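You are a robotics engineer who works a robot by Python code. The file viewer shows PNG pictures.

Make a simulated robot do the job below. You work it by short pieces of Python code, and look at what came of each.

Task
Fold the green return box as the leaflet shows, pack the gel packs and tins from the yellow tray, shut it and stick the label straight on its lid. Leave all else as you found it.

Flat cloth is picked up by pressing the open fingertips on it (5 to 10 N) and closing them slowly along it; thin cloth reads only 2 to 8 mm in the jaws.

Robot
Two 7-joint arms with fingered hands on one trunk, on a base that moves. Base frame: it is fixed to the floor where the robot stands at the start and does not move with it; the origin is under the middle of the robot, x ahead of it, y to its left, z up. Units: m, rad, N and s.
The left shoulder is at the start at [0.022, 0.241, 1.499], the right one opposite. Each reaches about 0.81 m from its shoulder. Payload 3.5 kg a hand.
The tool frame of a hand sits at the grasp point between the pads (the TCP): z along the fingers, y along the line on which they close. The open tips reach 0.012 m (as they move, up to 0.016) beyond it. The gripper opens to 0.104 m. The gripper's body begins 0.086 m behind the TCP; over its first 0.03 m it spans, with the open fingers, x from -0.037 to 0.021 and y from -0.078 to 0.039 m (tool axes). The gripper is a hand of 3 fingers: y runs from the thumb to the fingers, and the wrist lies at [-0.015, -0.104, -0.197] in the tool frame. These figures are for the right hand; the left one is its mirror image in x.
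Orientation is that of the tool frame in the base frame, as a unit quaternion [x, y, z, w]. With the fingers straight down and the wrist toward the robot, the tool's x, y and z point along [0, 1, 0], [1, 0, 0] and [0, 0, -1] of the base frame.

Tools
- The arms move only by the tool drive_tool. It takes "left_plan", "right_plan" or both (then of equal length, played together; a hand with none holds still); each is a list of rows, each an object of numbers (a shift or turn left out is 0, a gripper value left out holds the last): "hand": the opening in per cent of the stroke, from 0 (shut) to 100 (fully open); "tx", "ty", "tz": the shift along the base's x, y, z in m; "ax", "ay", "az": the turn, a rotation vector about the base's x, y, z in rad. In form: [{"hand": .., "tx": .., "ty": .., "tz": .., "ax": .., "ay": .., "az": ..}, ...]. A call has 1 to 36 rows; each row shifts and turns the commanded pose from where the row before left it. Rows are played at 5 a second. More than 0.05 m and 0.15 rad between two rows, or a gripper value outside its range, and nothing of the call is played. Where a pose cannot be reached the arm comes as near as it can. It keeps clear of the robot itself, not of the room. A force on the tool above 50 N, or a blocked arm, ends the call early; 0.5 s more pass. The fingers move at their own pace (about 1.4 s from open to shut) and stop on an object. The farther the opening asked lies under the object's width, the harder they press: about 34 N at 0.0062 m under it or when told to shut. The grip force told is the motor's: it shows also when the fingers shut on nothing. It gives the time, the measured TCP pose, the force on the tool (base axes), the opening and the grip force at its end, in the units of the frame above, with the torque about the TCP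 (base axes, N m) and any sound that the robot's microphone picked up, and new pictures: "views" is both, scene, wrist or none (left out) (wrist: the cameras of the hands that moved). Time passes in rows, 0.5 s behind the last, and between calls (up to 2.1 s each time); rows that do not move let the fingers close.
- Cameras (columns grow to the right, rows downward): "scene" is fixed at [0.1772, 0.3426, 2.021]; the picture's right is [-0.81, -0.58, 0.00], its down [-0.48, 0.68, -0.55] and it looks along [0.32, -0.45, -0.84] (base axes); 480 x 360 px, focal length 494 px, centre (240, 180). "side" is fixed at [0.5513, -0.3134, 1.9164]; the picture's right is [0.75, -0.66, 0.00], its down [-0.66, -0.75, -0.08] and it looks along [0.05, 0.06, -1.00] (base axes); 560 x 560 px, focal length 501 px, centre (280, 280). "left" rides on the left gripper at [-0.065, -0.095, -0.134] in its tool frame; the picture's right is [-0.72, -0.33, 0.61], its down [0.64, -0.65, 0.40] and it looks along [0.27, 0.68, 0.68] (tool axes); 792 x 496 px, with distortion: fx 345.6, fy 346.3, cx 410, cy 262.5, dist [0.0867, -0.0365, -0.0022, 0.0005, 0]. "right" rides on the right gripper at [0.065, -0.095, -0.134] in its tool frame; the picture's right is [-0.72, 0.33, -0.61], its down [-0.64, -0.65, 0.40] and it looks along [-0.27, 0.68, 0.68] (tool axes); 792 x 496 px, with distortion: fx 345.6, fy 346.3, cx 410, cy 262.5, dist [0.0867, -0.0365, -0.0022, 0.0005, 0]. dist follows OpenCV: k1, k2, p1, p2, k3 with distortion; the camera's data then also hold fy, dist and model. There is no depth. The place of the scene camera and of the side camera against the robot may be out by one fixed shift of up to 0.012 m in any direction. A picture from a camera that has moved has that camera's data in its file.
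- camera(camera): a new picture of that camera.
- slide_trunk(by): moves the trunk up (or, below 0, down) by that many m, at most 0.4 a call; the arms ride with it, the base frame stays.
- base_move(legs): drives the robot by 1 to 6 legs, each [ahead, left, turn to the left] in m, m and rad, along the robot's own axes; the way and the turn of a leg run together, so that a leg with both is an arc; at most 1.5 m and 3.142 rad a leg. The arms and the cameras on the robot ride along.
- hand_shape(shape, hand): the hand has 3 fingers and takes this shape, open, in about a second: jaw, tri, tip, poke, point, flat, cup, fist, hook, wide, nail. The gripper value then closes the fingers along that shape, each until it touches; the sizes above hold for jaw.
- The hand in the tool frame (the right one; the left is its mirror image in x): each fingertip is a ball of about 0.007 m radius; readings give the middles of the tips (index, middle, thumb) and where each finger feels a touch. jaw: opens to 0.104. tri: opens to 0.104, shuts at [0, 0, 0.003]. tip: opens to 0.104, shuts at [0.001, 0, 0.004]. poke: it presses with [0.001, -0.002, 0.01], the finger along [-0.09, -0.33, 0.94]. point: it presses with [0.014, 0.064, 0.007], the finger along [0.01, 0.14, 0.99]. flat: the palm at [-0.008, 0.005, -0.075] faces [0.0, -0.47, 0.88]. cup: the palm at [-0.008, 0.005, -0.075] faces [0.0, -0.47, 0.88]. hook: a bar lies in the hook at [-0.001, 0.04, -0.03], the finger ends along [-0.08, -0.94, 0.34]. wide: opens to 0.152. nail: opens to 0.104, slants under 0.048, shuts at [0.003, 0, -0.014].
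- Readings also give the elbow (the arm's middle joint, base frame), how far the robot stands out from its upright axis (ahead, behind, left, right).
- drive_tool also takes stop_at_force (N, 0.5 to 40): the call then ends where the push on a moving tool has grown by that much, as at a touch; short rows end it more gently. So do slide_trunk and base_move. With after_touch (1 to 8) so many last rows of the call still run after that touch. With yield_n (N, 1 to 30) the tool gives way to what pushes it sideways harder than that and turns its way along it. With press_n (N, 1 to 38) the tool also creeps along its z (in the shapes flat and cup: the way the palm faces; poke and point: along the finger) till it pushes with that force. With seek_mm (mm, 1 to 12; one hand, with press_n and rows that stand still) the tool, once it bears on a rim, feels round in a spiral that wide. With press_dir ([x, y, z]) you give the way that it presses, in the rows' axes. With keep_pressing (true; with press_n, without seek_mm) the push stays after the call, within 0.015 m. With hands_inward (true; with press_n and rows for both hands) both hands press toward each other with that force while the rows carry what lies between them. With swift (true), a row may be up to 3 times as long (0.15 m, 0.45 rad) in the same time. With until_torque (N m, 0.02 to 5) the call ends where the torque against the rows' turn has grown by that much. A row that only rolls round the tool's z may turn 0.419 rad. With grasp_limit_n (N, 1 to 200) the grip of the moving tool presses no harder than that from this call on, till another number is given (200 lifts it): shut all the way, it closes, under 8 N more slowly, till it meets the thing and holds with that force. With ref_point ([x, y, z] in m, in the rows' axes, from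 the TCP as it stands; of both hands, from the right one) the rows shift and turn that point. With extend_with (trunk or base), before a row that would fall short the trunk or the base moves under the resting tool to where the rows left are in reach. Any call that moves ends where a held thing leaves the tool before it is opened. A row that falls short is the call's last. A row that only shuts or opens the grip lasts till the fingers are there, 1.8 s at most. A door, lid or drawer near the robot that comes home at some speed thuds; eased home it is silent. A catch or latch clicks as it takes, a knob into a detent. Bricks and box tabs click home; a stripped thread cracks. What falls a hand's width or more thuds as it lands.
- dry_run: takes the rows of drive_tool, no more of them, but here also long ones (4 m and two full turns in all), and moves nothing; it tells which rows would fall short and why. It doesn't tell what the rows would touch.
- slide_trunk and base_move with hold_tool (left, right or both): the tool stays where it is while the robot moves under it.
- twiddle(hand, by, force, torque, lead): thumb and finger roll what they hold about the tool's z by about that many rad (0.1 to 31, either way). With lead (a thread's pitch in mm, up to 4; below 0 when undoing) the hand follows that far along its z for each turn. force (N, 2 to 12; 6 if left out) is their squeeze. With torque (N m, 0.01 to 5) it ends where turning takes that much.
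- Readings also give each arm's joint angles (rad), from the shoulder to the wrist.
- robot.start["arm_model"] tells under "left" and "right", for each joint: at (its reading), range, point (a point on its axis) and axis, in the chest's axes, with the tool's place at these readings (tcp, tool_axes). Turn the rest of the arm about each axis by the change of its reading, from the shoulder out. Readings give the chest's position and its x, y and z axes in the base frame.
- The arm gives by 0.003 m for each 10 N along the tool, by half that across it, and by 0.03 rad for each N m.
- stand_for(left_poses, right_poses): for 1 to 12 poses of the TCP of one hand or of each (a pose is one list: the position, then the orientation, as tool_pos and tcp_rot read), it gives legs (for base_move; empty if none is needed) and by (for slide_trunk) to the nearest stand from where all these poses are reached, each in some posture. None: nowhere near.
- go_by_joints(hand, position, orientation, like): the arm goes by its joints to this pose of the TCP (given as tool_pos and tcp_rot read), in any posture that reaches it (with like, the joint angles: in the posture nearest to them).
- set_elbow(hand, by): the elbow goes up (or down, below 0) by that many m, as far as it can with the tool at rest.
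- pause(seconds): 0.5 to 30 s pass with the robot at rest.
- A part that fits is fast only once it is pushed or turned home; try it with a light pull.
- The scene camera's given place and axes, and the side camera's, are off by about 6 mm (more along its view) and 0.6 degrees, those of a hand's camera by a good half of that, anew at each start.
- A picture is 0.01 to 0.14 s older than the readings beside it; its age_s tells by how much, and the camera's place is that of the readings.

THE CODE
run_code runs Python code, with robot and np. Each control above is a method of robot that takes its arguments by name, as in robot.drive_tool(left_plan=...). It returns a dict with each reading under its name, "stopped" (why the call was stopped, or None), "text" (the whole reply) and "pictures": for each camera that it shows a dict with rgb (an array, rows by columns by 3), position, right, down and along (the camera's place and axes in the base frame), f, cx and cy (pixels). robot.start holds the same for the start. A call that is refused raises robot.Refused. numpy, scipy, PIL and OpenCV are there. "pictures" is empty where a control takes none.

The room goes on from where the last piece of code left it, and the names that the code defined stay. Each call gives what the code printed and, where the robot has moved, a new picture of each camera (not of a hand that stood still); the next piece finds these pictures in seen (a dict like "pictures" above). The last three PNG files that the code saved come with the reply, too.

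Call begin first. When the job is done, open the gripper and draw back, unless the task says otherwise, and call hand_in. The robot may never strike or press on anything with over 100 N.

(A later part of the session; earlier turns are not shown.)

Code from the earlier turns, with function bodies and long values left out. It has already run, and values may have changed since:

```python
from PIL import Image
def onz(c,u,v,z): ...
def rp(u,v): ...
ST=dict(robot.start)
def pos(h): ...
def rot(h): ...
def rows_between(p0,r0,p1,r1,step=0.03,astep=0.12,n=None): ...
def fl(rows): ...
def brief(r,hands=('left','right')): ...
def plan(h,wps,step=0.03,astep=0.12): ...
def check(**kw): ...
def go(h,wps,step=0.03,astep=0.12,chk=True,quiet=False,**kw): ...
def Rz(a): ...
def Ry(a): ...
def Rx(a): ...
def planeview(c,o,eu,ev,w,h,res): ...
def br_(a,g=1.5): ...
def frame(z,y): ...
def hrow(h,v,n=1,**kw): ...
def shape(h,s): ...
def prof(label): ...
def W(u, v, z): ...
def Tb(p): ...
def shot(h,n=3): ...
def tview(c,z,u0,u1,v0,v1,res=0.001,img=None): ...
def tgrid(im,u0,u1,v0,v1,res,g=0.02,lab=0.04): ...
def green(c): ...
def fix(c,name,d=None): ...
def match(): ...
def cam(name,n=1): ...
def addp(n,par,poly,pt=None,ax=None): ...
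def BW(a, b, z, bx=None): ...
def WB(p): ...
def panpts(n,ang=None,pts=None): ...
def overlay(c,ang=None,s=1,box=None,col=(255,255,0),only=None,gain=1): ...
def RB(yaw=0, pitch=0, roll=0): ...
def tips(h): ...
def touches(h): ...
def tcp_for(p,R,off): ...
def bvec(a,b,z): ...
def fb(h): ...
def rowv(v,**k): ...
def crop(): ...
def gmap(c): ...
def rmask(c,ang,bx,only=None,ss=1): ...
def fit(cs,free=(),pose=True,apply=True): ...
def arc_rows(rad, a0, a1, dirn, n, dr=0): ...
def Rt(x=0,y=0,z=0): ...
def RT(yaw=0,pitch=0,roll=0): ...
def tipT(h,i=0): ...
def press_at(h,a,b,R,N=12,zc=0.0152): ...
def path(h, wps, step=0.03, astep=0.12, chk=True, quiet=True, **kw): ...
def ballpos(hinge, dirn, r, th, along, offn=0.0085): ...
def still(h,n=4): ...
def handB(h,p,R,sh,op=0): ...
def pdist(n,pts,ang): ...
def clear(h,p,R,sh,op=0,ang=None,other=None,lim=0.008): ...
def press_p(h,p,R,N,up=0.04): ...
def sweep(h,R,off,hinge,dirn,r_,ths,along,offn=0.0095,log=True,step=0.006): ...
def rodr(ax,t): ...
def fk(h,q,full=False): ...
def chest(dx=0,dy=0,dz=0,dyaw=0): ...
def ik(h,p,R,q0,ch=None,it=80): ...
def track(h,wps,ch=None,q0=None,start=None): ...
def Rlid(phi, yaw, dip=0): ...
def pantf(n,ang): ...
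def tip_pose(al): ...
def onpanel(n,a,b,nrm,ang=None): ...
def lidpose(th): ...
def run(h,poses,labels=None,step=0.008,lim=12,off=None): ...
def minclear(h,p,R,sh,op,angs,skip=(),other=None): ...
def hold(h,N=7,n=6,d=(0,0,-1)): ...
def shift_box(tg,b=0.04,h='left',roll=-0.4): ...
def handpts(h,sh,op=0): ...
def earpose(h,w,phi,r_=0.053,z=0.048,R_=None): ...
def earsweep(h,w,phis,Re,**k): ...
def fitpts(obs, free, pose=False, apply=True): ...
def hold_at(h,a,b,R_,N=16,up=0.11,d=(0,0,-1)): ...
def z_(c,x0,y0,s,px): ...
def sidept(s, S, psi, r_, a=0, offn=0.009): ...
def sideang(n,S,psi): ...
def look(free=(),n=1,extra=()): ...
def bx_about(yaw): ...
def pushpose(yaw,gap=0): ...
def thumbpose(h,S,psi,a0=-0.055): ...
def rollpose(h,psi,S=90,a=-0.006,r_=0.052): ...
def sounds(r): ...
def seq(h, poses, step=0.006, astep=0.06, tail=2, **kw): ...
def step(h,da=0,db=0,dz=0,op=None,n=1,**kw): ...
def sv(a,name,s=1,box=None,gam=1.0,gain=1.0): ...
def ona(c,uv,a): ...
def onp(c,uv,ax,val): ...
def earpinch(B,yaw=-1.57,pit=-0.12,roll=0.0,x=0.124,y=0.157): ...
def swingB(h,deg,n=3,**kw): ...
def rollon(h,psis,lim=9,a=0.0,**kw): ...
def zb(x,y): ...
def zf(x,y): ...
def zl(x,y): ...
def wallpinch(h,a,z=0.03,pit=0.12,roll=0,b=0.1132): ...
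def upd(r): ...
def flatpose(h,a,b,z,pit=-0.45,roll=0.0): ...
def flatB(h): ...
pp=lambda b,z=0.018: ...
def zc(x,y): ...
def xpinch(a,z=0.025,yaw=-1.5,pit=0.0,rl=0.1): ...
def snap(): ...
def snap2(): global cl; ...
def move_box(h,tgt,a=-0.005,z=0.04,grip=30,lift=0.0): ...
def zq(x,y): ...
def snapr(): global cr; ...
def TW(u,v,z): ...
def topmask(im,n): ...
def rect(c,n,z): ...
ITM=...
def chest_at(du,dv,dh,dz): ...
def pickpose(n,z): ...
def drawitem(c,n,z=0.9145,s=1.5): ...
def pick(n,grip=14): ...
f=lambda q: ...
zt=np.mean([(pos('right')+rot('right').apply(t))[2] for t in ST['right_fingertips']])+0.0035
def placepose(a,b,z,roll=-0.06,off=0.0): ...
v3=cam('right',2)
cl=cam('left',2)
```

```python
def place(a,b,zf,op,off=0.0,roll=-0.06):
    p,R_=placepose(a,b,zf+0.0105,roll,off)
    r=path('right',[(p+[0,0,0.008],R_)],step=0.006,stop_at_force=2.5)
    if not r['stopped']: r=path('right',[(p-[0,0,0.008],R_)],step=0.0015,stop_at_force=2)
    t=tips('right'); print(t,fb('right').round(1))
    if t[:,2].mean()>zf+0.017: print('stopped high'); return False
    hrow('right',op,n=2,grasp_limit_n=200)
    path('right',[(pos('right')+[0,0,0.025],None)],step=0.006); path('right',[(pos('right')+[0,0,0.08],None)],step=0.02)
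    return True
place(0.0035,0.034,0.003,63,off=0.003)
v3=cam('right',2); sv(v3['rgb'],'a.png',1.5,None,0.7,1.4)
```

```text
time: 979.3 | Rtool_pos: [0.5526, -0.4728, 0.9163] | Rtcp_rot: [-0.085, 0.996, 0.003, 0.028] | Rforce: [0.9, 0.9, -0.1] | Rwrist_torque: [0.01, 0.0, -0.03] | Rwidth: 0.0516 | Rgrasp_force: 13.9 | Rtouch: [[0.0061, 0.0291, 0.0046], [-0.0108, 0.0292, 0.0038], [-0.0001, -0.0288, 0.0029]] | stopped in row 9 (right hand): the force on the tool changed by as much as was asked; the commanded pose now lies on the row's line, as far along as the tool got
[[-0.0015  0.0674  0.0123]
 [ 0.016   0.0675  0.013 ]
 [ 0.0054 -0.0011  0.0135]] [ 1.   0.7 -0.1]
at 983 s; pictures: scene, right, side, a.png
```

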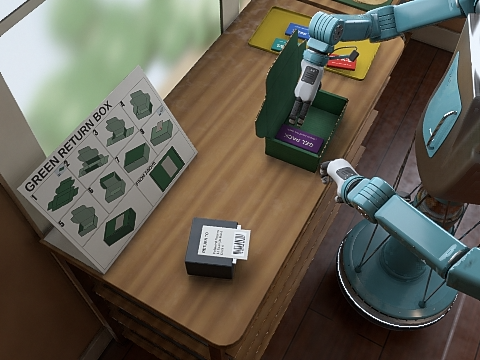

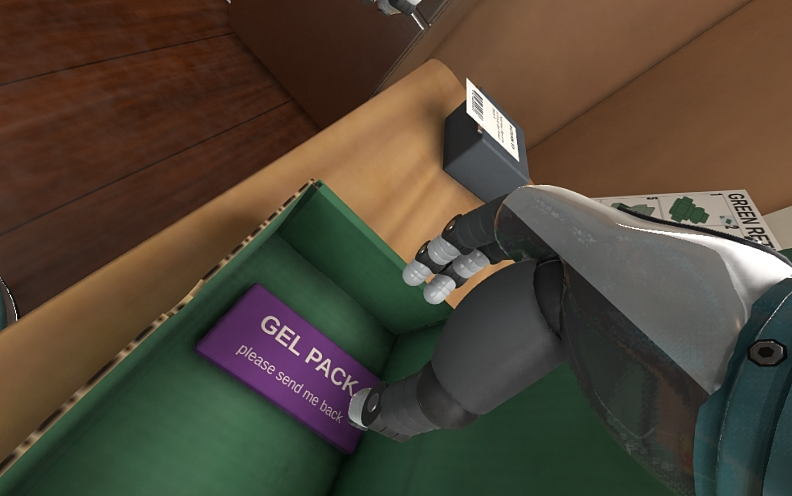

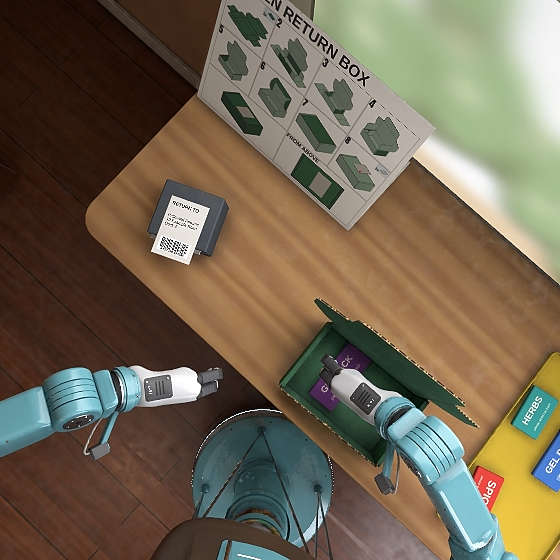

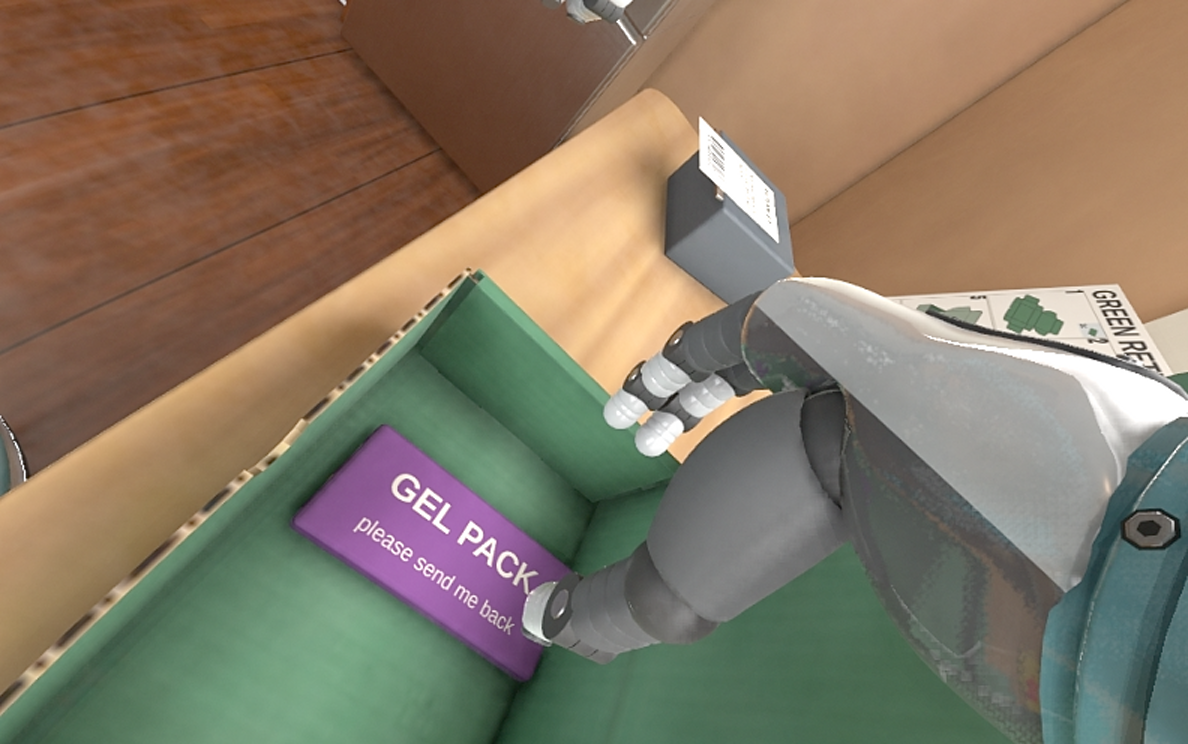

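```python
hrow('right',70)
p,R_=pickpose('blue',0.911)
path('right',[placepose(-0.01,-0.28,0.12),(TW(0.0,-0.41,0.11),R_),(p+[0,0,0.07],R_),(p+[0,0,0.025],R_)],step=0.03)
v3=cam('right',3); print([Tb(pos('right')+rot('right').apply(t)).round(4).tolist() for t in ST['right_fingertips']])
Image.fromarray(drawitem(v3,'blue',z=0.916)).save('a.png')
```

```text
[[0.0983, -0.3714, 0.9352], [0.1146, -0.3701, 0.9359], [0.1137, -0.4579, 0.9365]]
at 989 s; pictures: scene, right, side, a.png
```

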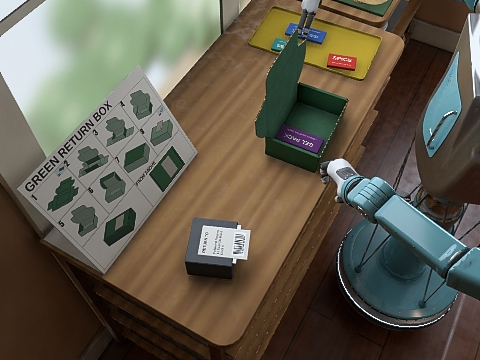

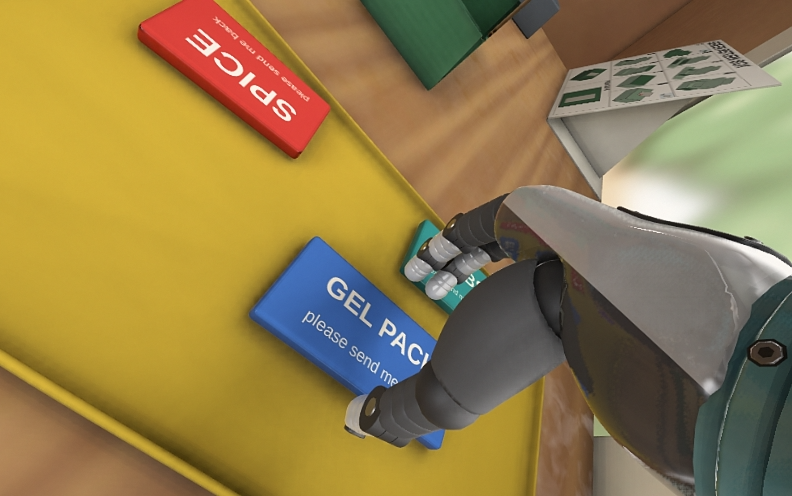

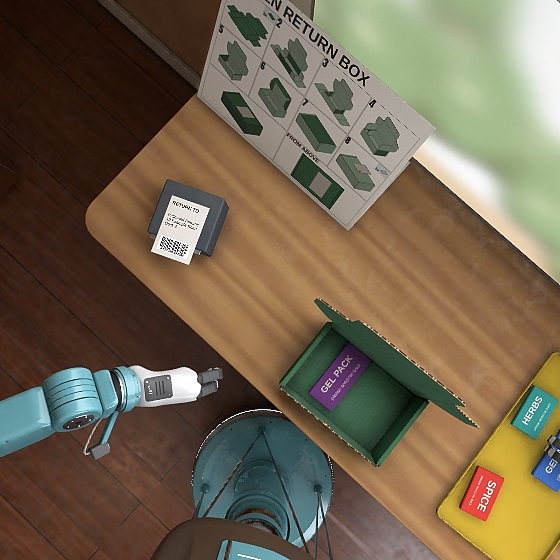

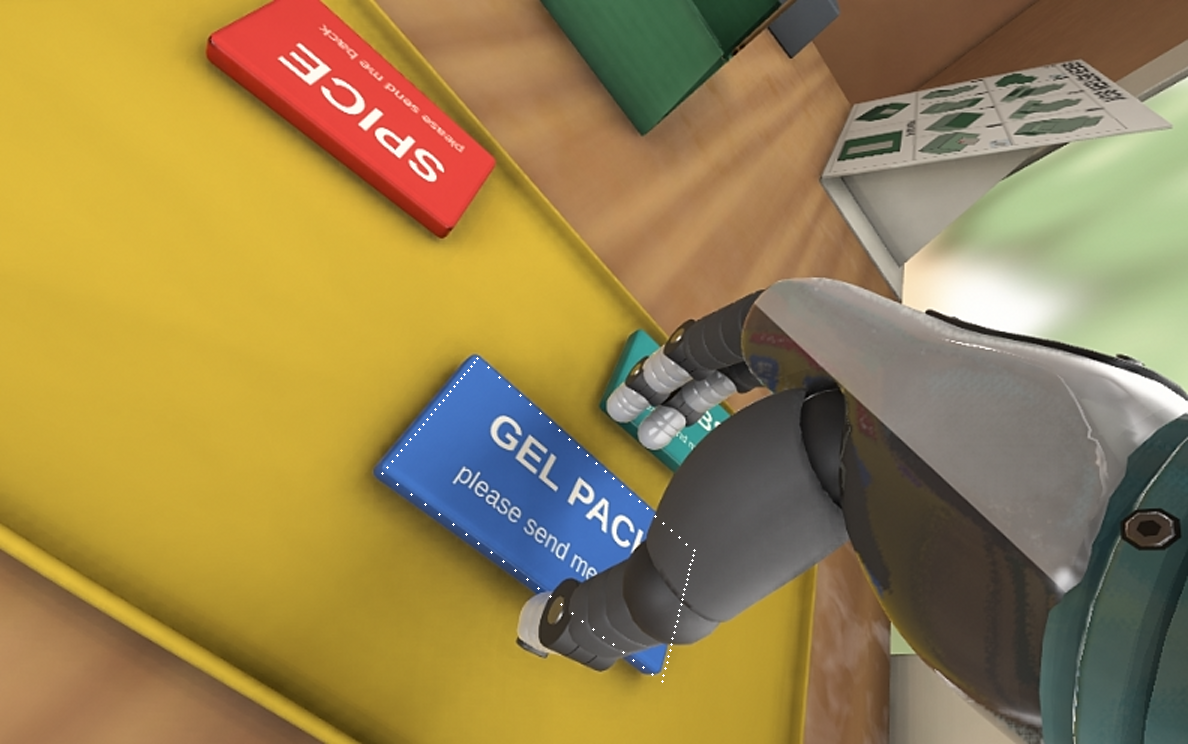

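```python
ITM['blue']=(0.1115,-0.413,0.122)
if pick('blue'):
    v3=cam('right',2)
    R_=rot('right')
    path('right',[(pos('right')+[0,0,0.06],None),(TW(-0.02,-0.40,0.12),R_),placepose(-0.008,-0.27,0.12),placepose(0.0,-0.048,0.12,off=0.003),placepose(0.0035,-0.048,0.088,off=0.003)],step=0.022)
    print(ST['right_width'],ST['right_force'])
    v4=cam('right',2); cs=look(('B',),2); Image.fromarray(overlay(v4,s=1.5,only=['F','B','TL','TR'])).save('a.png')
```

```text
time: 992.1 | Rtool_pos: [0.7728, -0.8722, 0.9167] | Rtcp_rot: [-0.113, 0.993, 0.005, 0.027] | Rforce: [-0.1, 0.7, -0.4] | Rwrist_torque: [0.03, 0.05, -0.03] | Rwidth: 0.0741 | Rgrasp_force: 0.1 | Rtouch: [[0.0099, 0.0467, 0.0111], -, -] | stopped in row 7 (right hand): the force on the tool changed by as much as was asked; the commanded pose now lies on the row's line, as far along as the tool got
down [[0.0996, -0.3687, 0.9128], [0.1159, -0.3673, 0.9135], [0.1158, -0.4551, 0.9133]]
w 0.0515 13.5 [[0.0053, 0.026, 0.0043], [-0.0119, 0.0272, 0.0032], [0.0001, -0.0305, 0.0029]] [0.6, -0.2, -0.4]
w 0.051 [-0.02, -0.12, -0.65] [-0.01, -0.02, 0.02] [[0.0059, 0.0269, 0.0045], [-0.0109, 0.0275, 0.0038], [-0.0003, -0.0311, 0.0025]]
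0.05 [0.1, -0.4, -0.9]
{'u': -0.0697, 'v': -0.025, 'yaw': 0.0638} {'B': 86.8} -11832 -11832
at 1003 s; pictures: scene, right, side, a.png
```

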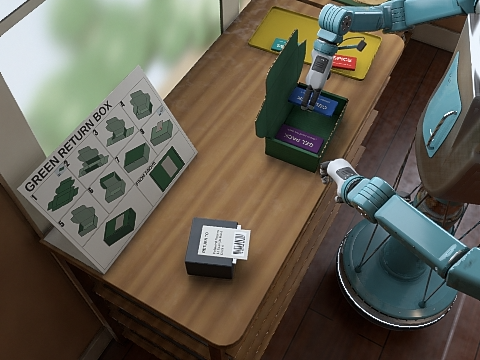

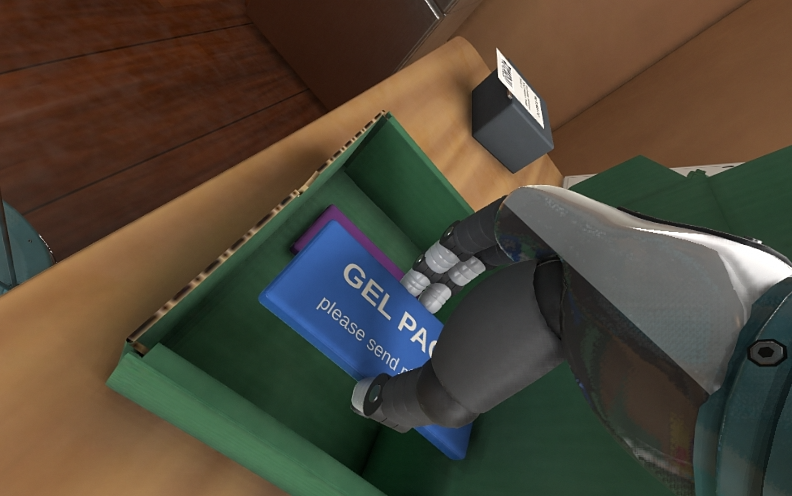

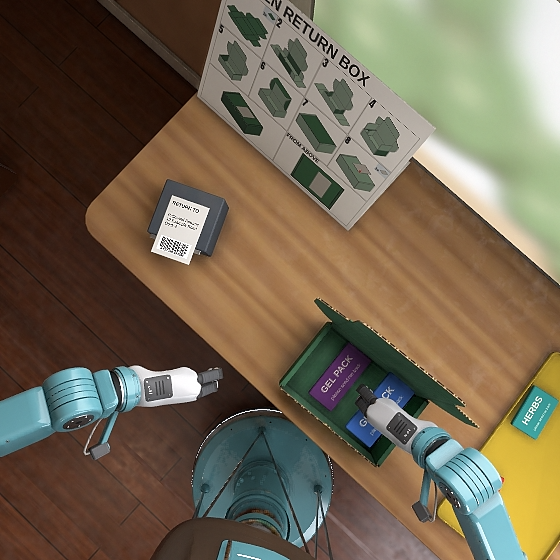

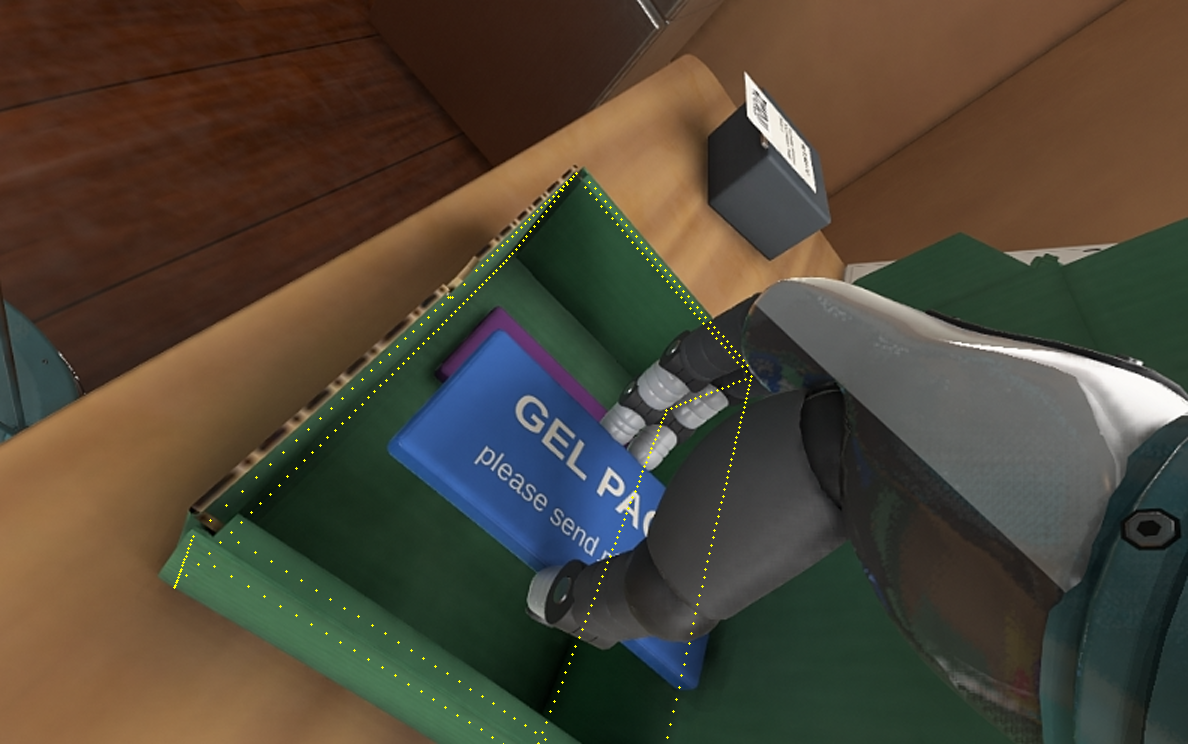

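```python
if place(0.0022,-0.046,0.003,62,off=0.003):
    v3=cam('right',2); sv(v3['rgb'],'b.png',1.5,None,0.7,1.4)
    hrow('right',100)
    p,R_=pickpose('spice',0.911)
    path('right',[placepose(-0.01,-0.27,0.12),(p+[0,0,0.09],R_),(p+[0,0,0.025],R_)],step=0.03)
    v3=cam('right',3); print([Tb(pos('right')+rot('right').apply(t)).round(4).tolist() for t in ST['right_fingertips']])
    Image.fromarray(drawitem(v3,'spice',z=0.916)).save('a.png')
```

```text
time: 1008.8 | Rtool_pos: [0.565, -0.5518, 0.9151] | Rtcp_rot: [-0.084, 0.996, 0.004, 0.031] | Rforce: [-0.6, 0.1, 0.5] | Rwrist_torque: [0.04, 0.03, 0.0] | Rwidth: 0.05 | Rgrasp_force: 13.7 | Rtouch: [[0.0051, 0.0257, 0.0042], [-0.0098, 0.0264, 0.004], [0.0003, -0.0322, 0.0026]] | stopped in row 9 (right hand): the force on the tool changed by as much as was asked; the commanded pose now lies on the row's line, as far along as the tool got
[[-0.0017 -0.0145  0.0113]
 [ 0.0141 -0.0147  0.0118]
 [ 0.0042 -0.0827  0.012 ]] [-0.6  0.2  0.5]
[[0.0064, -0.3225, 0.935], [0.0122, -0.3378, 0.9343], [-0.1046, -0.3609, 0.9372]]
at 1024 s; pictures: scene, right, side, b.png, a.png
```

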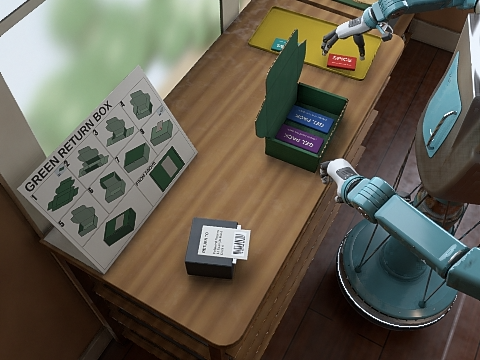

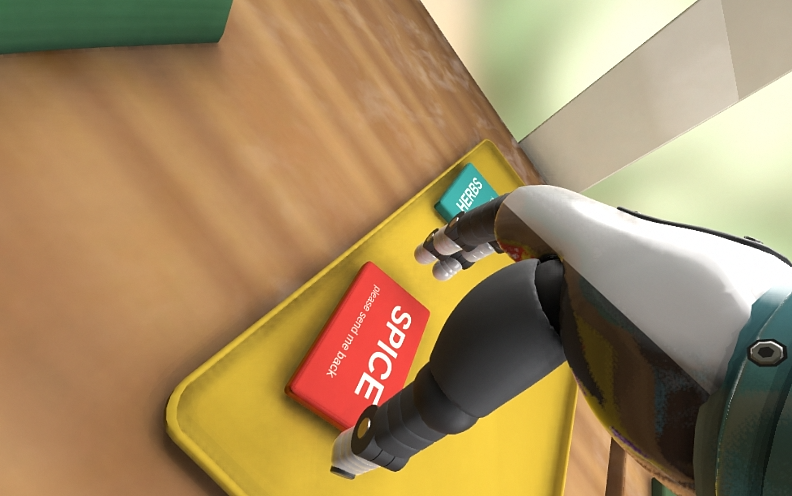

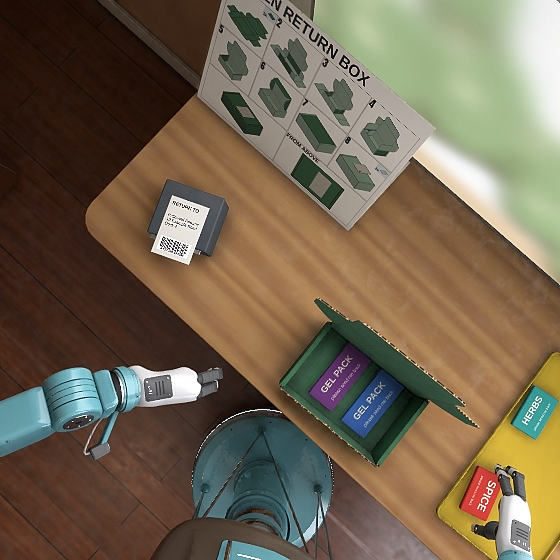

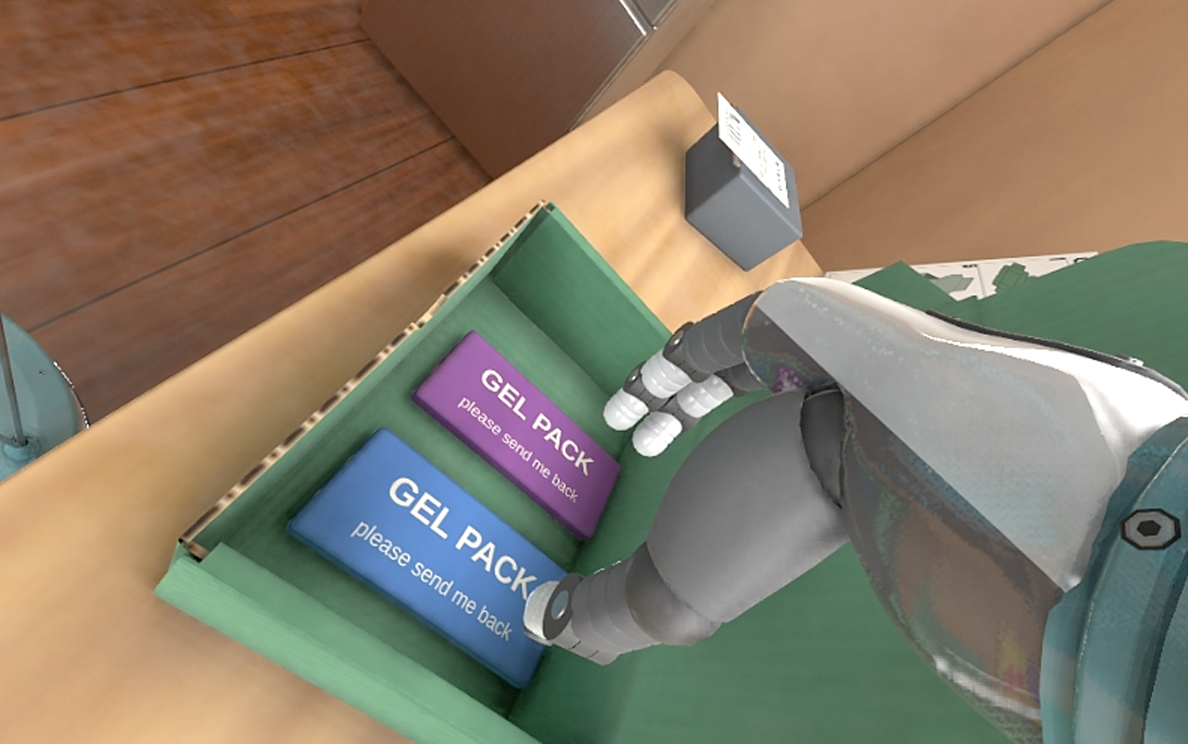

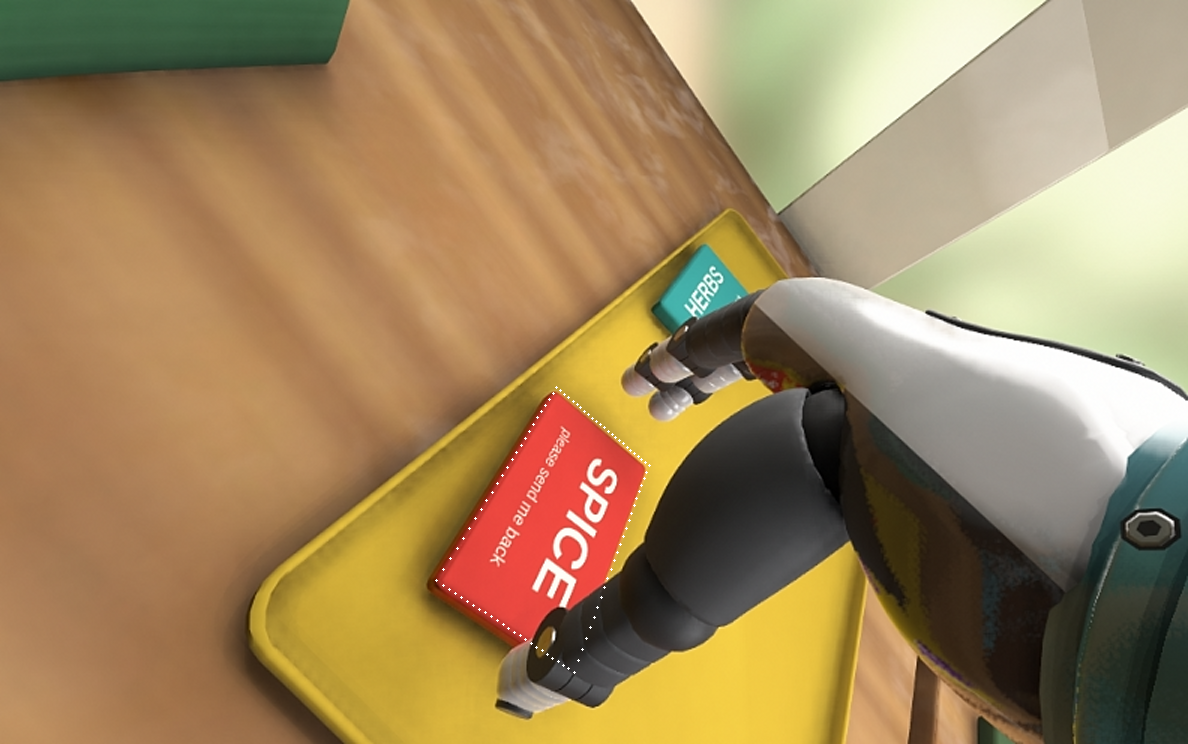

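```python
def tipsT(h='right'): return np.array([Tb(pos(h)+rot(h).apply(t)) for t in ST[h+'_fingertips']])
def picktin(n,grip=12):
    u,v,an=ITM[n]; R_=RT(an,-0.015,0)
    p=tcp_for(np.array(W(u,v,0.911)),R_,[-0.001,0,0.0035])
    path('right',[(p+[0,0,0.02],R_)]); hrow('right',97)
    path('right',[(p+[0,0,0.008],R_)],step=0.004,stop_at_force=3)
    path('right',[(p-[0,0,0.004],R_)],step=0.0012,stop_at_force=2.5)
    z=tipsT(); print('down',z.round(4).tolist(),ST.get('right_touch'))
    if z[:,2].min()>0.915: print('too high'); return False
    hrow('right',0,grasp_limit_n=grip); print('w',ST['right_width'],ST['right_grasp_force'],ST.get('right_touch'),ST['right_force'],tipsT().round(4).tolist())
    path('right',[(pos('right')+[0,0,0.018],None)],step=0.004)
    r=upd(robot.pause(seconds=0.6)); print('w',ST['right_width'],ST['right_mean force'],ST['right_wrist_torque'],ST.get('right_touch'))
    return True
ITM['spice']=(-0.048,-0.345,0.291)
picktin('spice')
v3=cam('right',2); sv(v3['rgb'],'a.png',1.5)
```

```text
time: 1030.7 | Rtool_pos: [0.609, -0.8205, 0.9148] | Rtcp_rot: [0.554, 0.832, 0.008, 0.005] | Rforce: [-0.8, -0.2, 1.8] | Rwrist_torque: [0.02, -0.07, 0.02] | Rwidth: 0.1018 | Rgrasp_force: 0.1 | Rtouch: [-, [-0.009, 0.0608, 0.0112], -] | stopped in row 10 (right hand): the force on the tool changed by as much as was asked; the commanded pose now lies on the row's line, as far along as the tool got
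down [[0.0062, -0.3199, 0.9137], [0.01, -0.3367, 0.9116], [-0.1025, -0.3594, 0.9113]] [None, [-0.009, 0.0608, 0.0112], None]
w 0.0956 0.0 [None, [-0.0091, 0.0534, 0.0122], [0.0, -0.0511, 0.0048]] [-0.6, -0.3, 2.9] [[0.0006, -0.3219, 0.9112], [0.0053, -0.338, 0.912], [-0.0994, -0.3584, 0.9108]]
w 0.0892 [0.09, -0.02, -0.51] [0.0, -0.04, -0.03] [[0.0059, 0.0442, 0.0016], [-0.0113, 0.0439, 0.0043], [-0.0007, -0.0459, 0.0009]]
at 1033 s; pictures: scene, right, side, a.png
```

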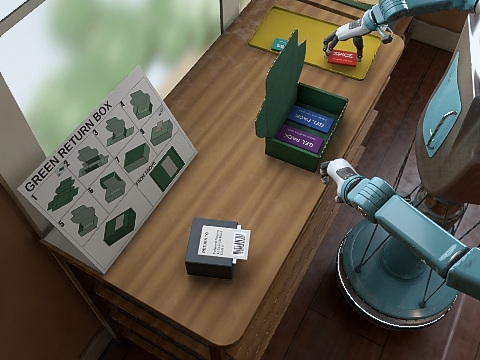

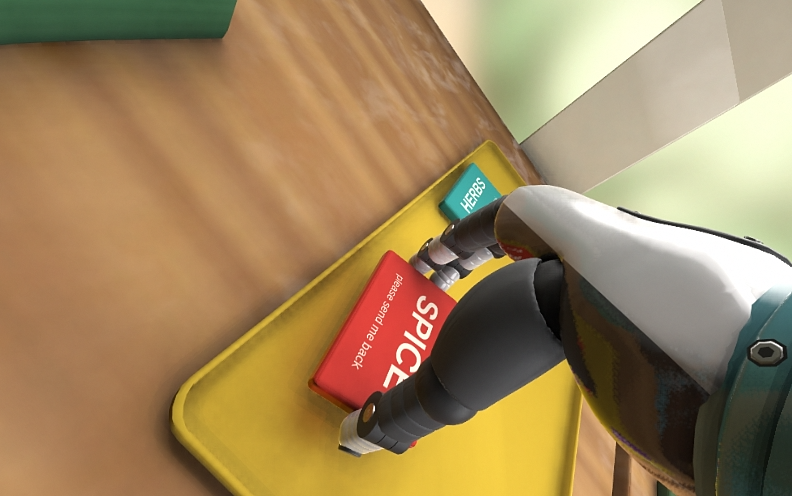

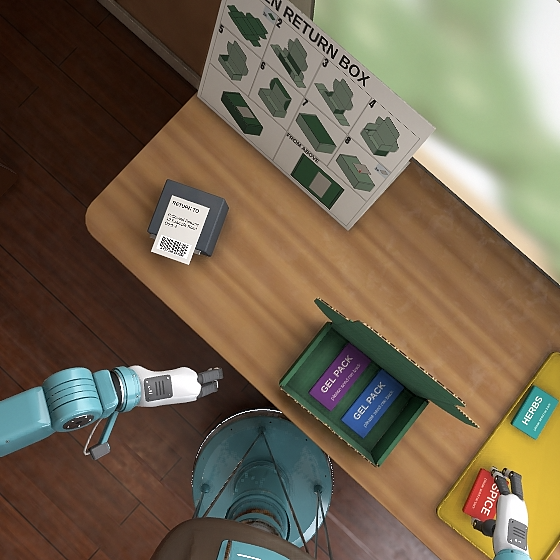

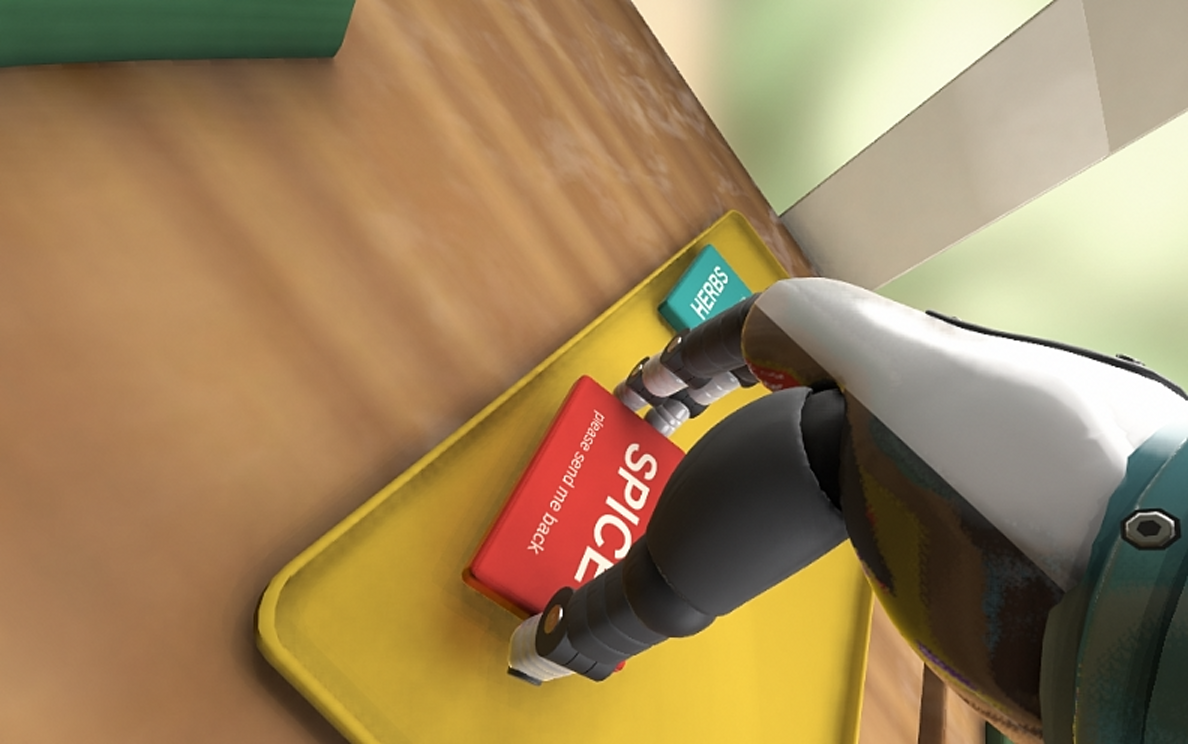

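```python
print(ST['right_grasp_force'])
for a,rl in ((0.026,0),(0.026,-0.08),(0.03,-0.1),(-0.032,0)):
    print(a,rl,[clear('right',*placepose(a,-0.008,z,rl),'jaw',97,lim=0.01) for z in (0.024,0.06,0.12)])
```

```text
12.3
0.026 0 [['wrist-lid -12.9', 'wrist-tuck -12.0', 'wrist-wR -11.5'], ['wrist-lid 4.3', 'wrist-tuck -10.2', 'wrist-wR 9.1'], ['wrist-tuck 9.2']]
0.026 -0.08 [['wrist-lid 2.9', 'wrist-tuck 3.6', 'wrist-wR 3.9'], ['wrist-tuck 5.4'], []]
0.03 -0.1 [['wrist-lid 2.9', 'wrist-tuck 3.6', 'wrist-wR 3.9'], ['wrist-tuck 5.4'], []]
-0.032 0 [[], [], []]
at 1033 s; pictures: none, as the robot has not moved
```

```python
print([clear('right',*placepose(0.008,-0.008,z,-0.03),'jaw',97,lim=0.012) for z in (0.022,0.06,0.12)])
R_=rot('right')
path('right',[(pos('right')+[0,0,0.07],None),placepose(-0.01,-0.27,0.12,-0.03),placepose(0.004,-0.008,0.12,-0.03),placepose(0.008,-0.008,0.07,-0.03)],step=0.02,astep=0.1)
print(ST['right_width'],ST['right_force'],ST.get('right_touch'))
if ST['right_width']>0.08:
    place(0.008,-0.008,0.0125,98,roll=-0.03)
v3=cam('right',2); sv(v3['rgb'],'a.png',1.5,None,0.7,1.4)
```

```text
[['mid2-base 11.8', 'wrist-lid 10.5', 'wrist-tuck 11.3', 'wrist-wR 11.1'], [], []]
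0.0905 [0.0, -0.8, -0.3] [[0.0058, 0.0446, 0.0029], [-0.0105, 0.0445, 0.0041], [0.0005, -0.0459, 0.0003]]
time: 1044.9 | Rtool_pos: [0.5616, -0.5135, 0.9251] | Rtcp_rot: [-0.084, 0.996, 0.002, 0.015] | Rforce: [-0.4, -0.2, 0.4] | Rwrist_torque: [0.08, 0.04, -0.04] | Rwidth: 0.0892 | Rgrasp_force: 12.1 | Rtouch: [[0.0053, 0.0439, 0.0017], [-0.0104, 0.0429, 0.0042], [0.0005, -0.0471, 0.0008]] | stopped in row 9 (right hand): the force on the tool changed by as much as was asked; the commanded pose now lies on the row's line, as far along as the tool got
[[ 0.002   0.0409  0.0198]
 [ 0.0188  0.04    0.0215]
 [ 0.0077 -0.0596  0.0213]] [-0.4 -0.1  0.4]
at 1049 s; pictures: scene, right, side, a.png
```

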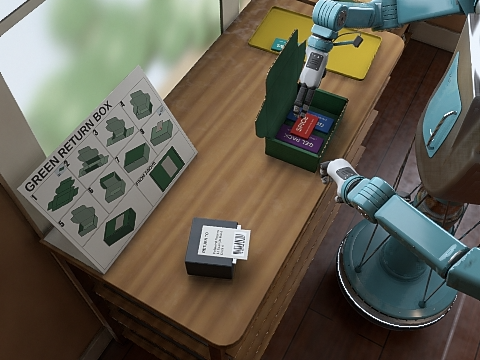

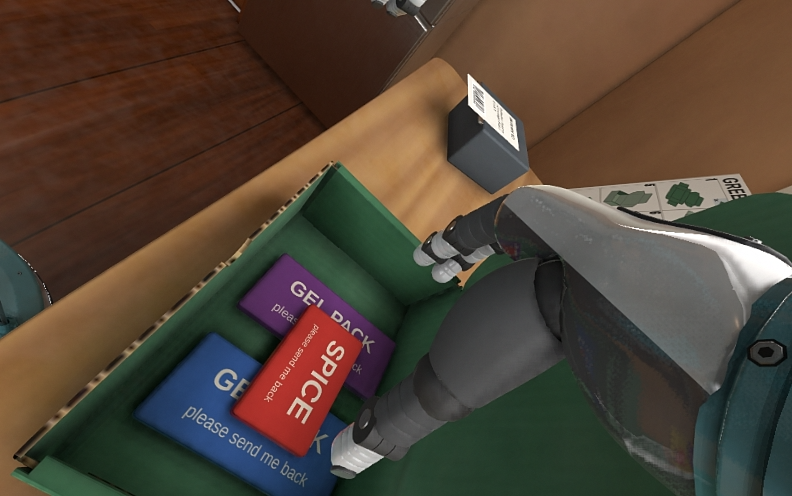

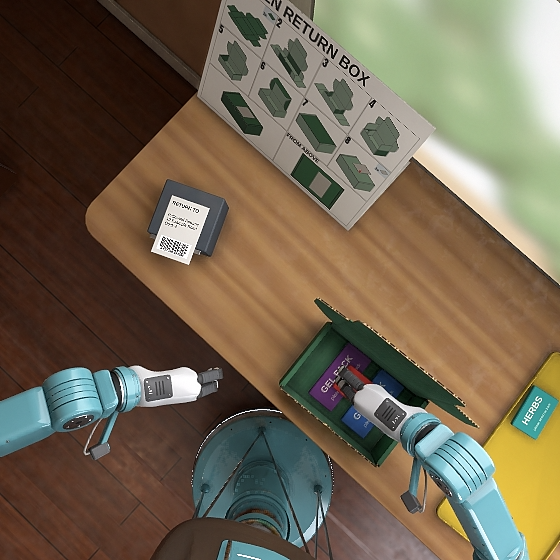

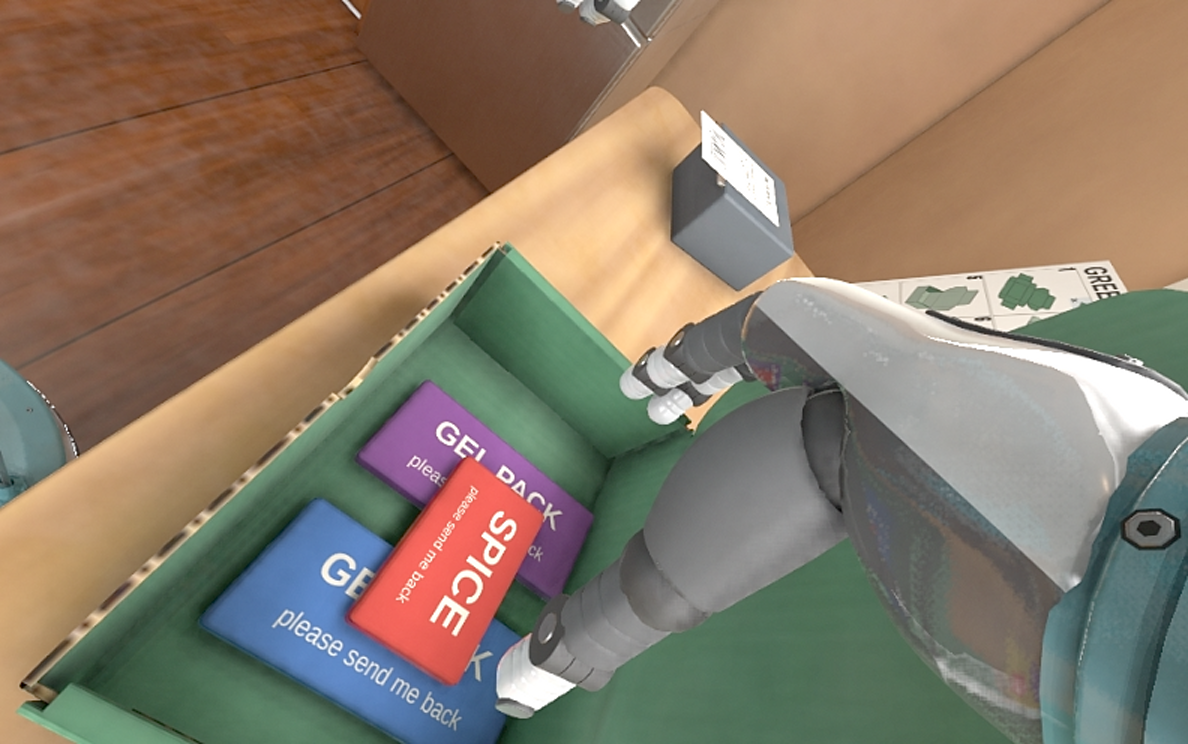

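```python
p,R_=pickpose('herbs',0.911)
path('right',[placepose(-0.01,-0.28,0.12,-0.03),(TW(0.03,-0.37,0.11),RT(0.7,0)),(p+[0,0,0.07],R_),(p+[0,0,0.025],R_)],step=0.03)
v3=cam('right',3); print(tipsT().round(4).tolist(),rect(v3,'herbs',0.9145).round(4))
Image.fromarray(drawitem(v3,'herbs',z=0.9145)).save('a.png')
```

```text
[[0.1963, -0.3027, 0.9361], [0.1988, -0.3196, 0.9358], [0.0819, -0.3282, 0.9377]] [ 0.1389 -0.3201  0.0878  0.0538  0.1618]
at 1055 s; pictures: scene, right, side, a.png
```

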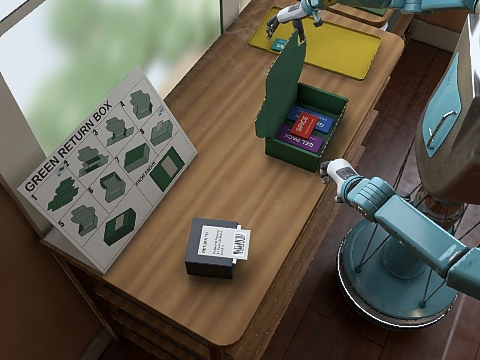

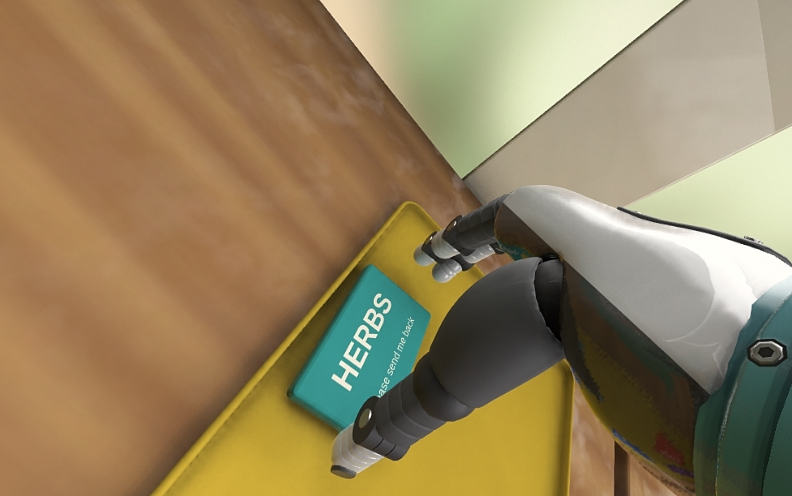

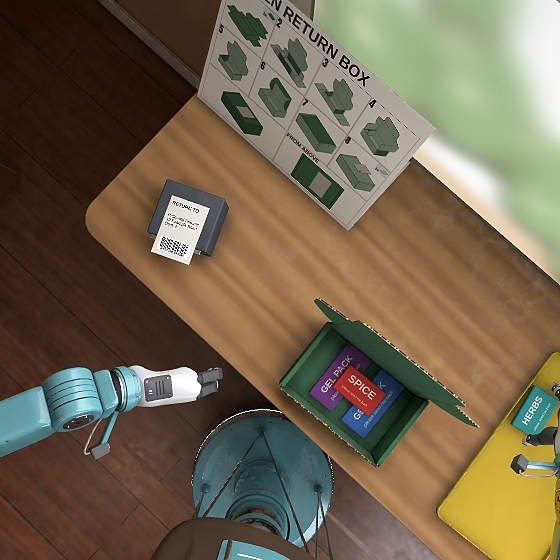

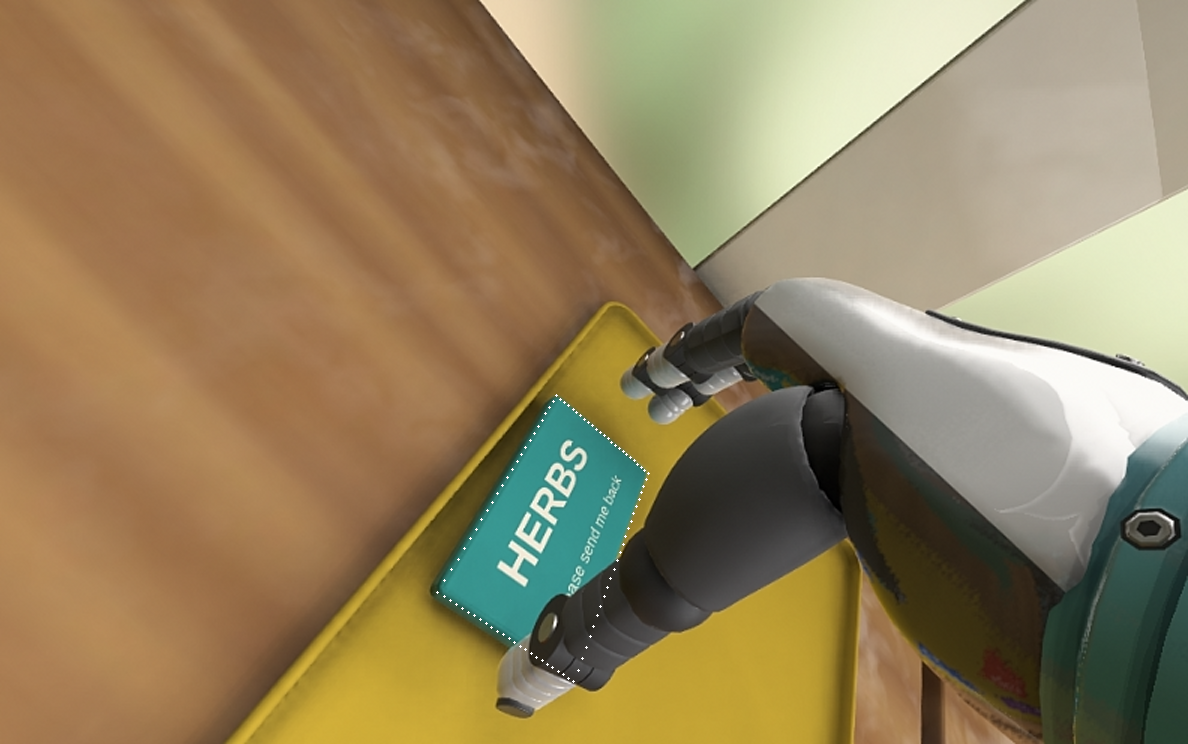

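```python
def picktin(n,grip=12):
    u,v,an=ITM[n]; R_=RT(an,-0.015,0)
    p=tcp_for(np.array(W(u,v,0.911)),R_,[-0.001,0,0.0035])
    path('right',[(p+[0,0,0.008],R_)],step=0.004,stop_at_force=3)
    path('right',[(p-[0,0,0.004],R_)],step=0.0012,stop_at_force=2.5)
    z=tipsT(); print('down',z.round(4).tolist(),ST.get('right_touch'))
    if z[:,2].min()>0.915: print('too high'); return False
    path('right',[(pos('right')+[0,0,0.0006],None)])
    for k in range(3):
        hrow('right',0,n=3,grasp_limit_n=grip); print('w',ST['right_width'],ST['right_grasp_force'],ST.get('right_touch'),ST['right_force'])
        if ST['right_grasp_force']>8: break
    path('right',[(pos('right')+[0,0,0.018],None)],step=0.004)
    r=upd(robot.pause(seconds=0.6)); print('w',ST['right_width'],ST['right_mean force'],ST['right_wrist_torque'],ST.get('right_touch'))
    return True
ITM['herbs']=(0.139,-0.3205,0.167)
picktin('herbs')
v3=cam('right',2); sv(v3['rgb'],'a.png',1.5)
```

```text
time: 1058.5 | Rtool_pos: [0.7915, -0.7783, 0.9153] | Rtcp_rot: [0.606, 0.796, 0.007, 0.004] | Rforce: [-0.1, 0.1, 0.4] | Rwrist_torque: [0.03, -0.03, 0.01] | Rwidth: 0.1011 | Rgrasp_force: 0.0 | Rtouch: [-, [-0.01, 0.0609, 0.0117], -] | stopped in row 10 (right hand): the force on the tool changed by as much as was asked; the commanded pose now lies on the row's line, as far along as the tool got
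down [[0.1956, -0.3041, 0.9129], [0.1981, -0.321, 0.9126], [0.0812, -0.3297, 0.9125]] [None, [-0.01, 0.0609, 0.0117], None]
w 0.0865 12.3 [[0.0054, 0.0438, 0.0028], [-0.0108, 0.0463, 0.0086], [0.0003, -0.0494, 0.0024]] [-0.5, -0.2, 1.3]
w 0.0851 [-0.09, 0.1, -0.04] [-0.02, 0.0, 0.0] [[0.0058, 0.0439, 0.0038], [-0.0113, 0.044, 0.0017], [-0.0002, -0.046, 0.0009]]
at 1062 s; pictures: scene, right, side, a.png
```

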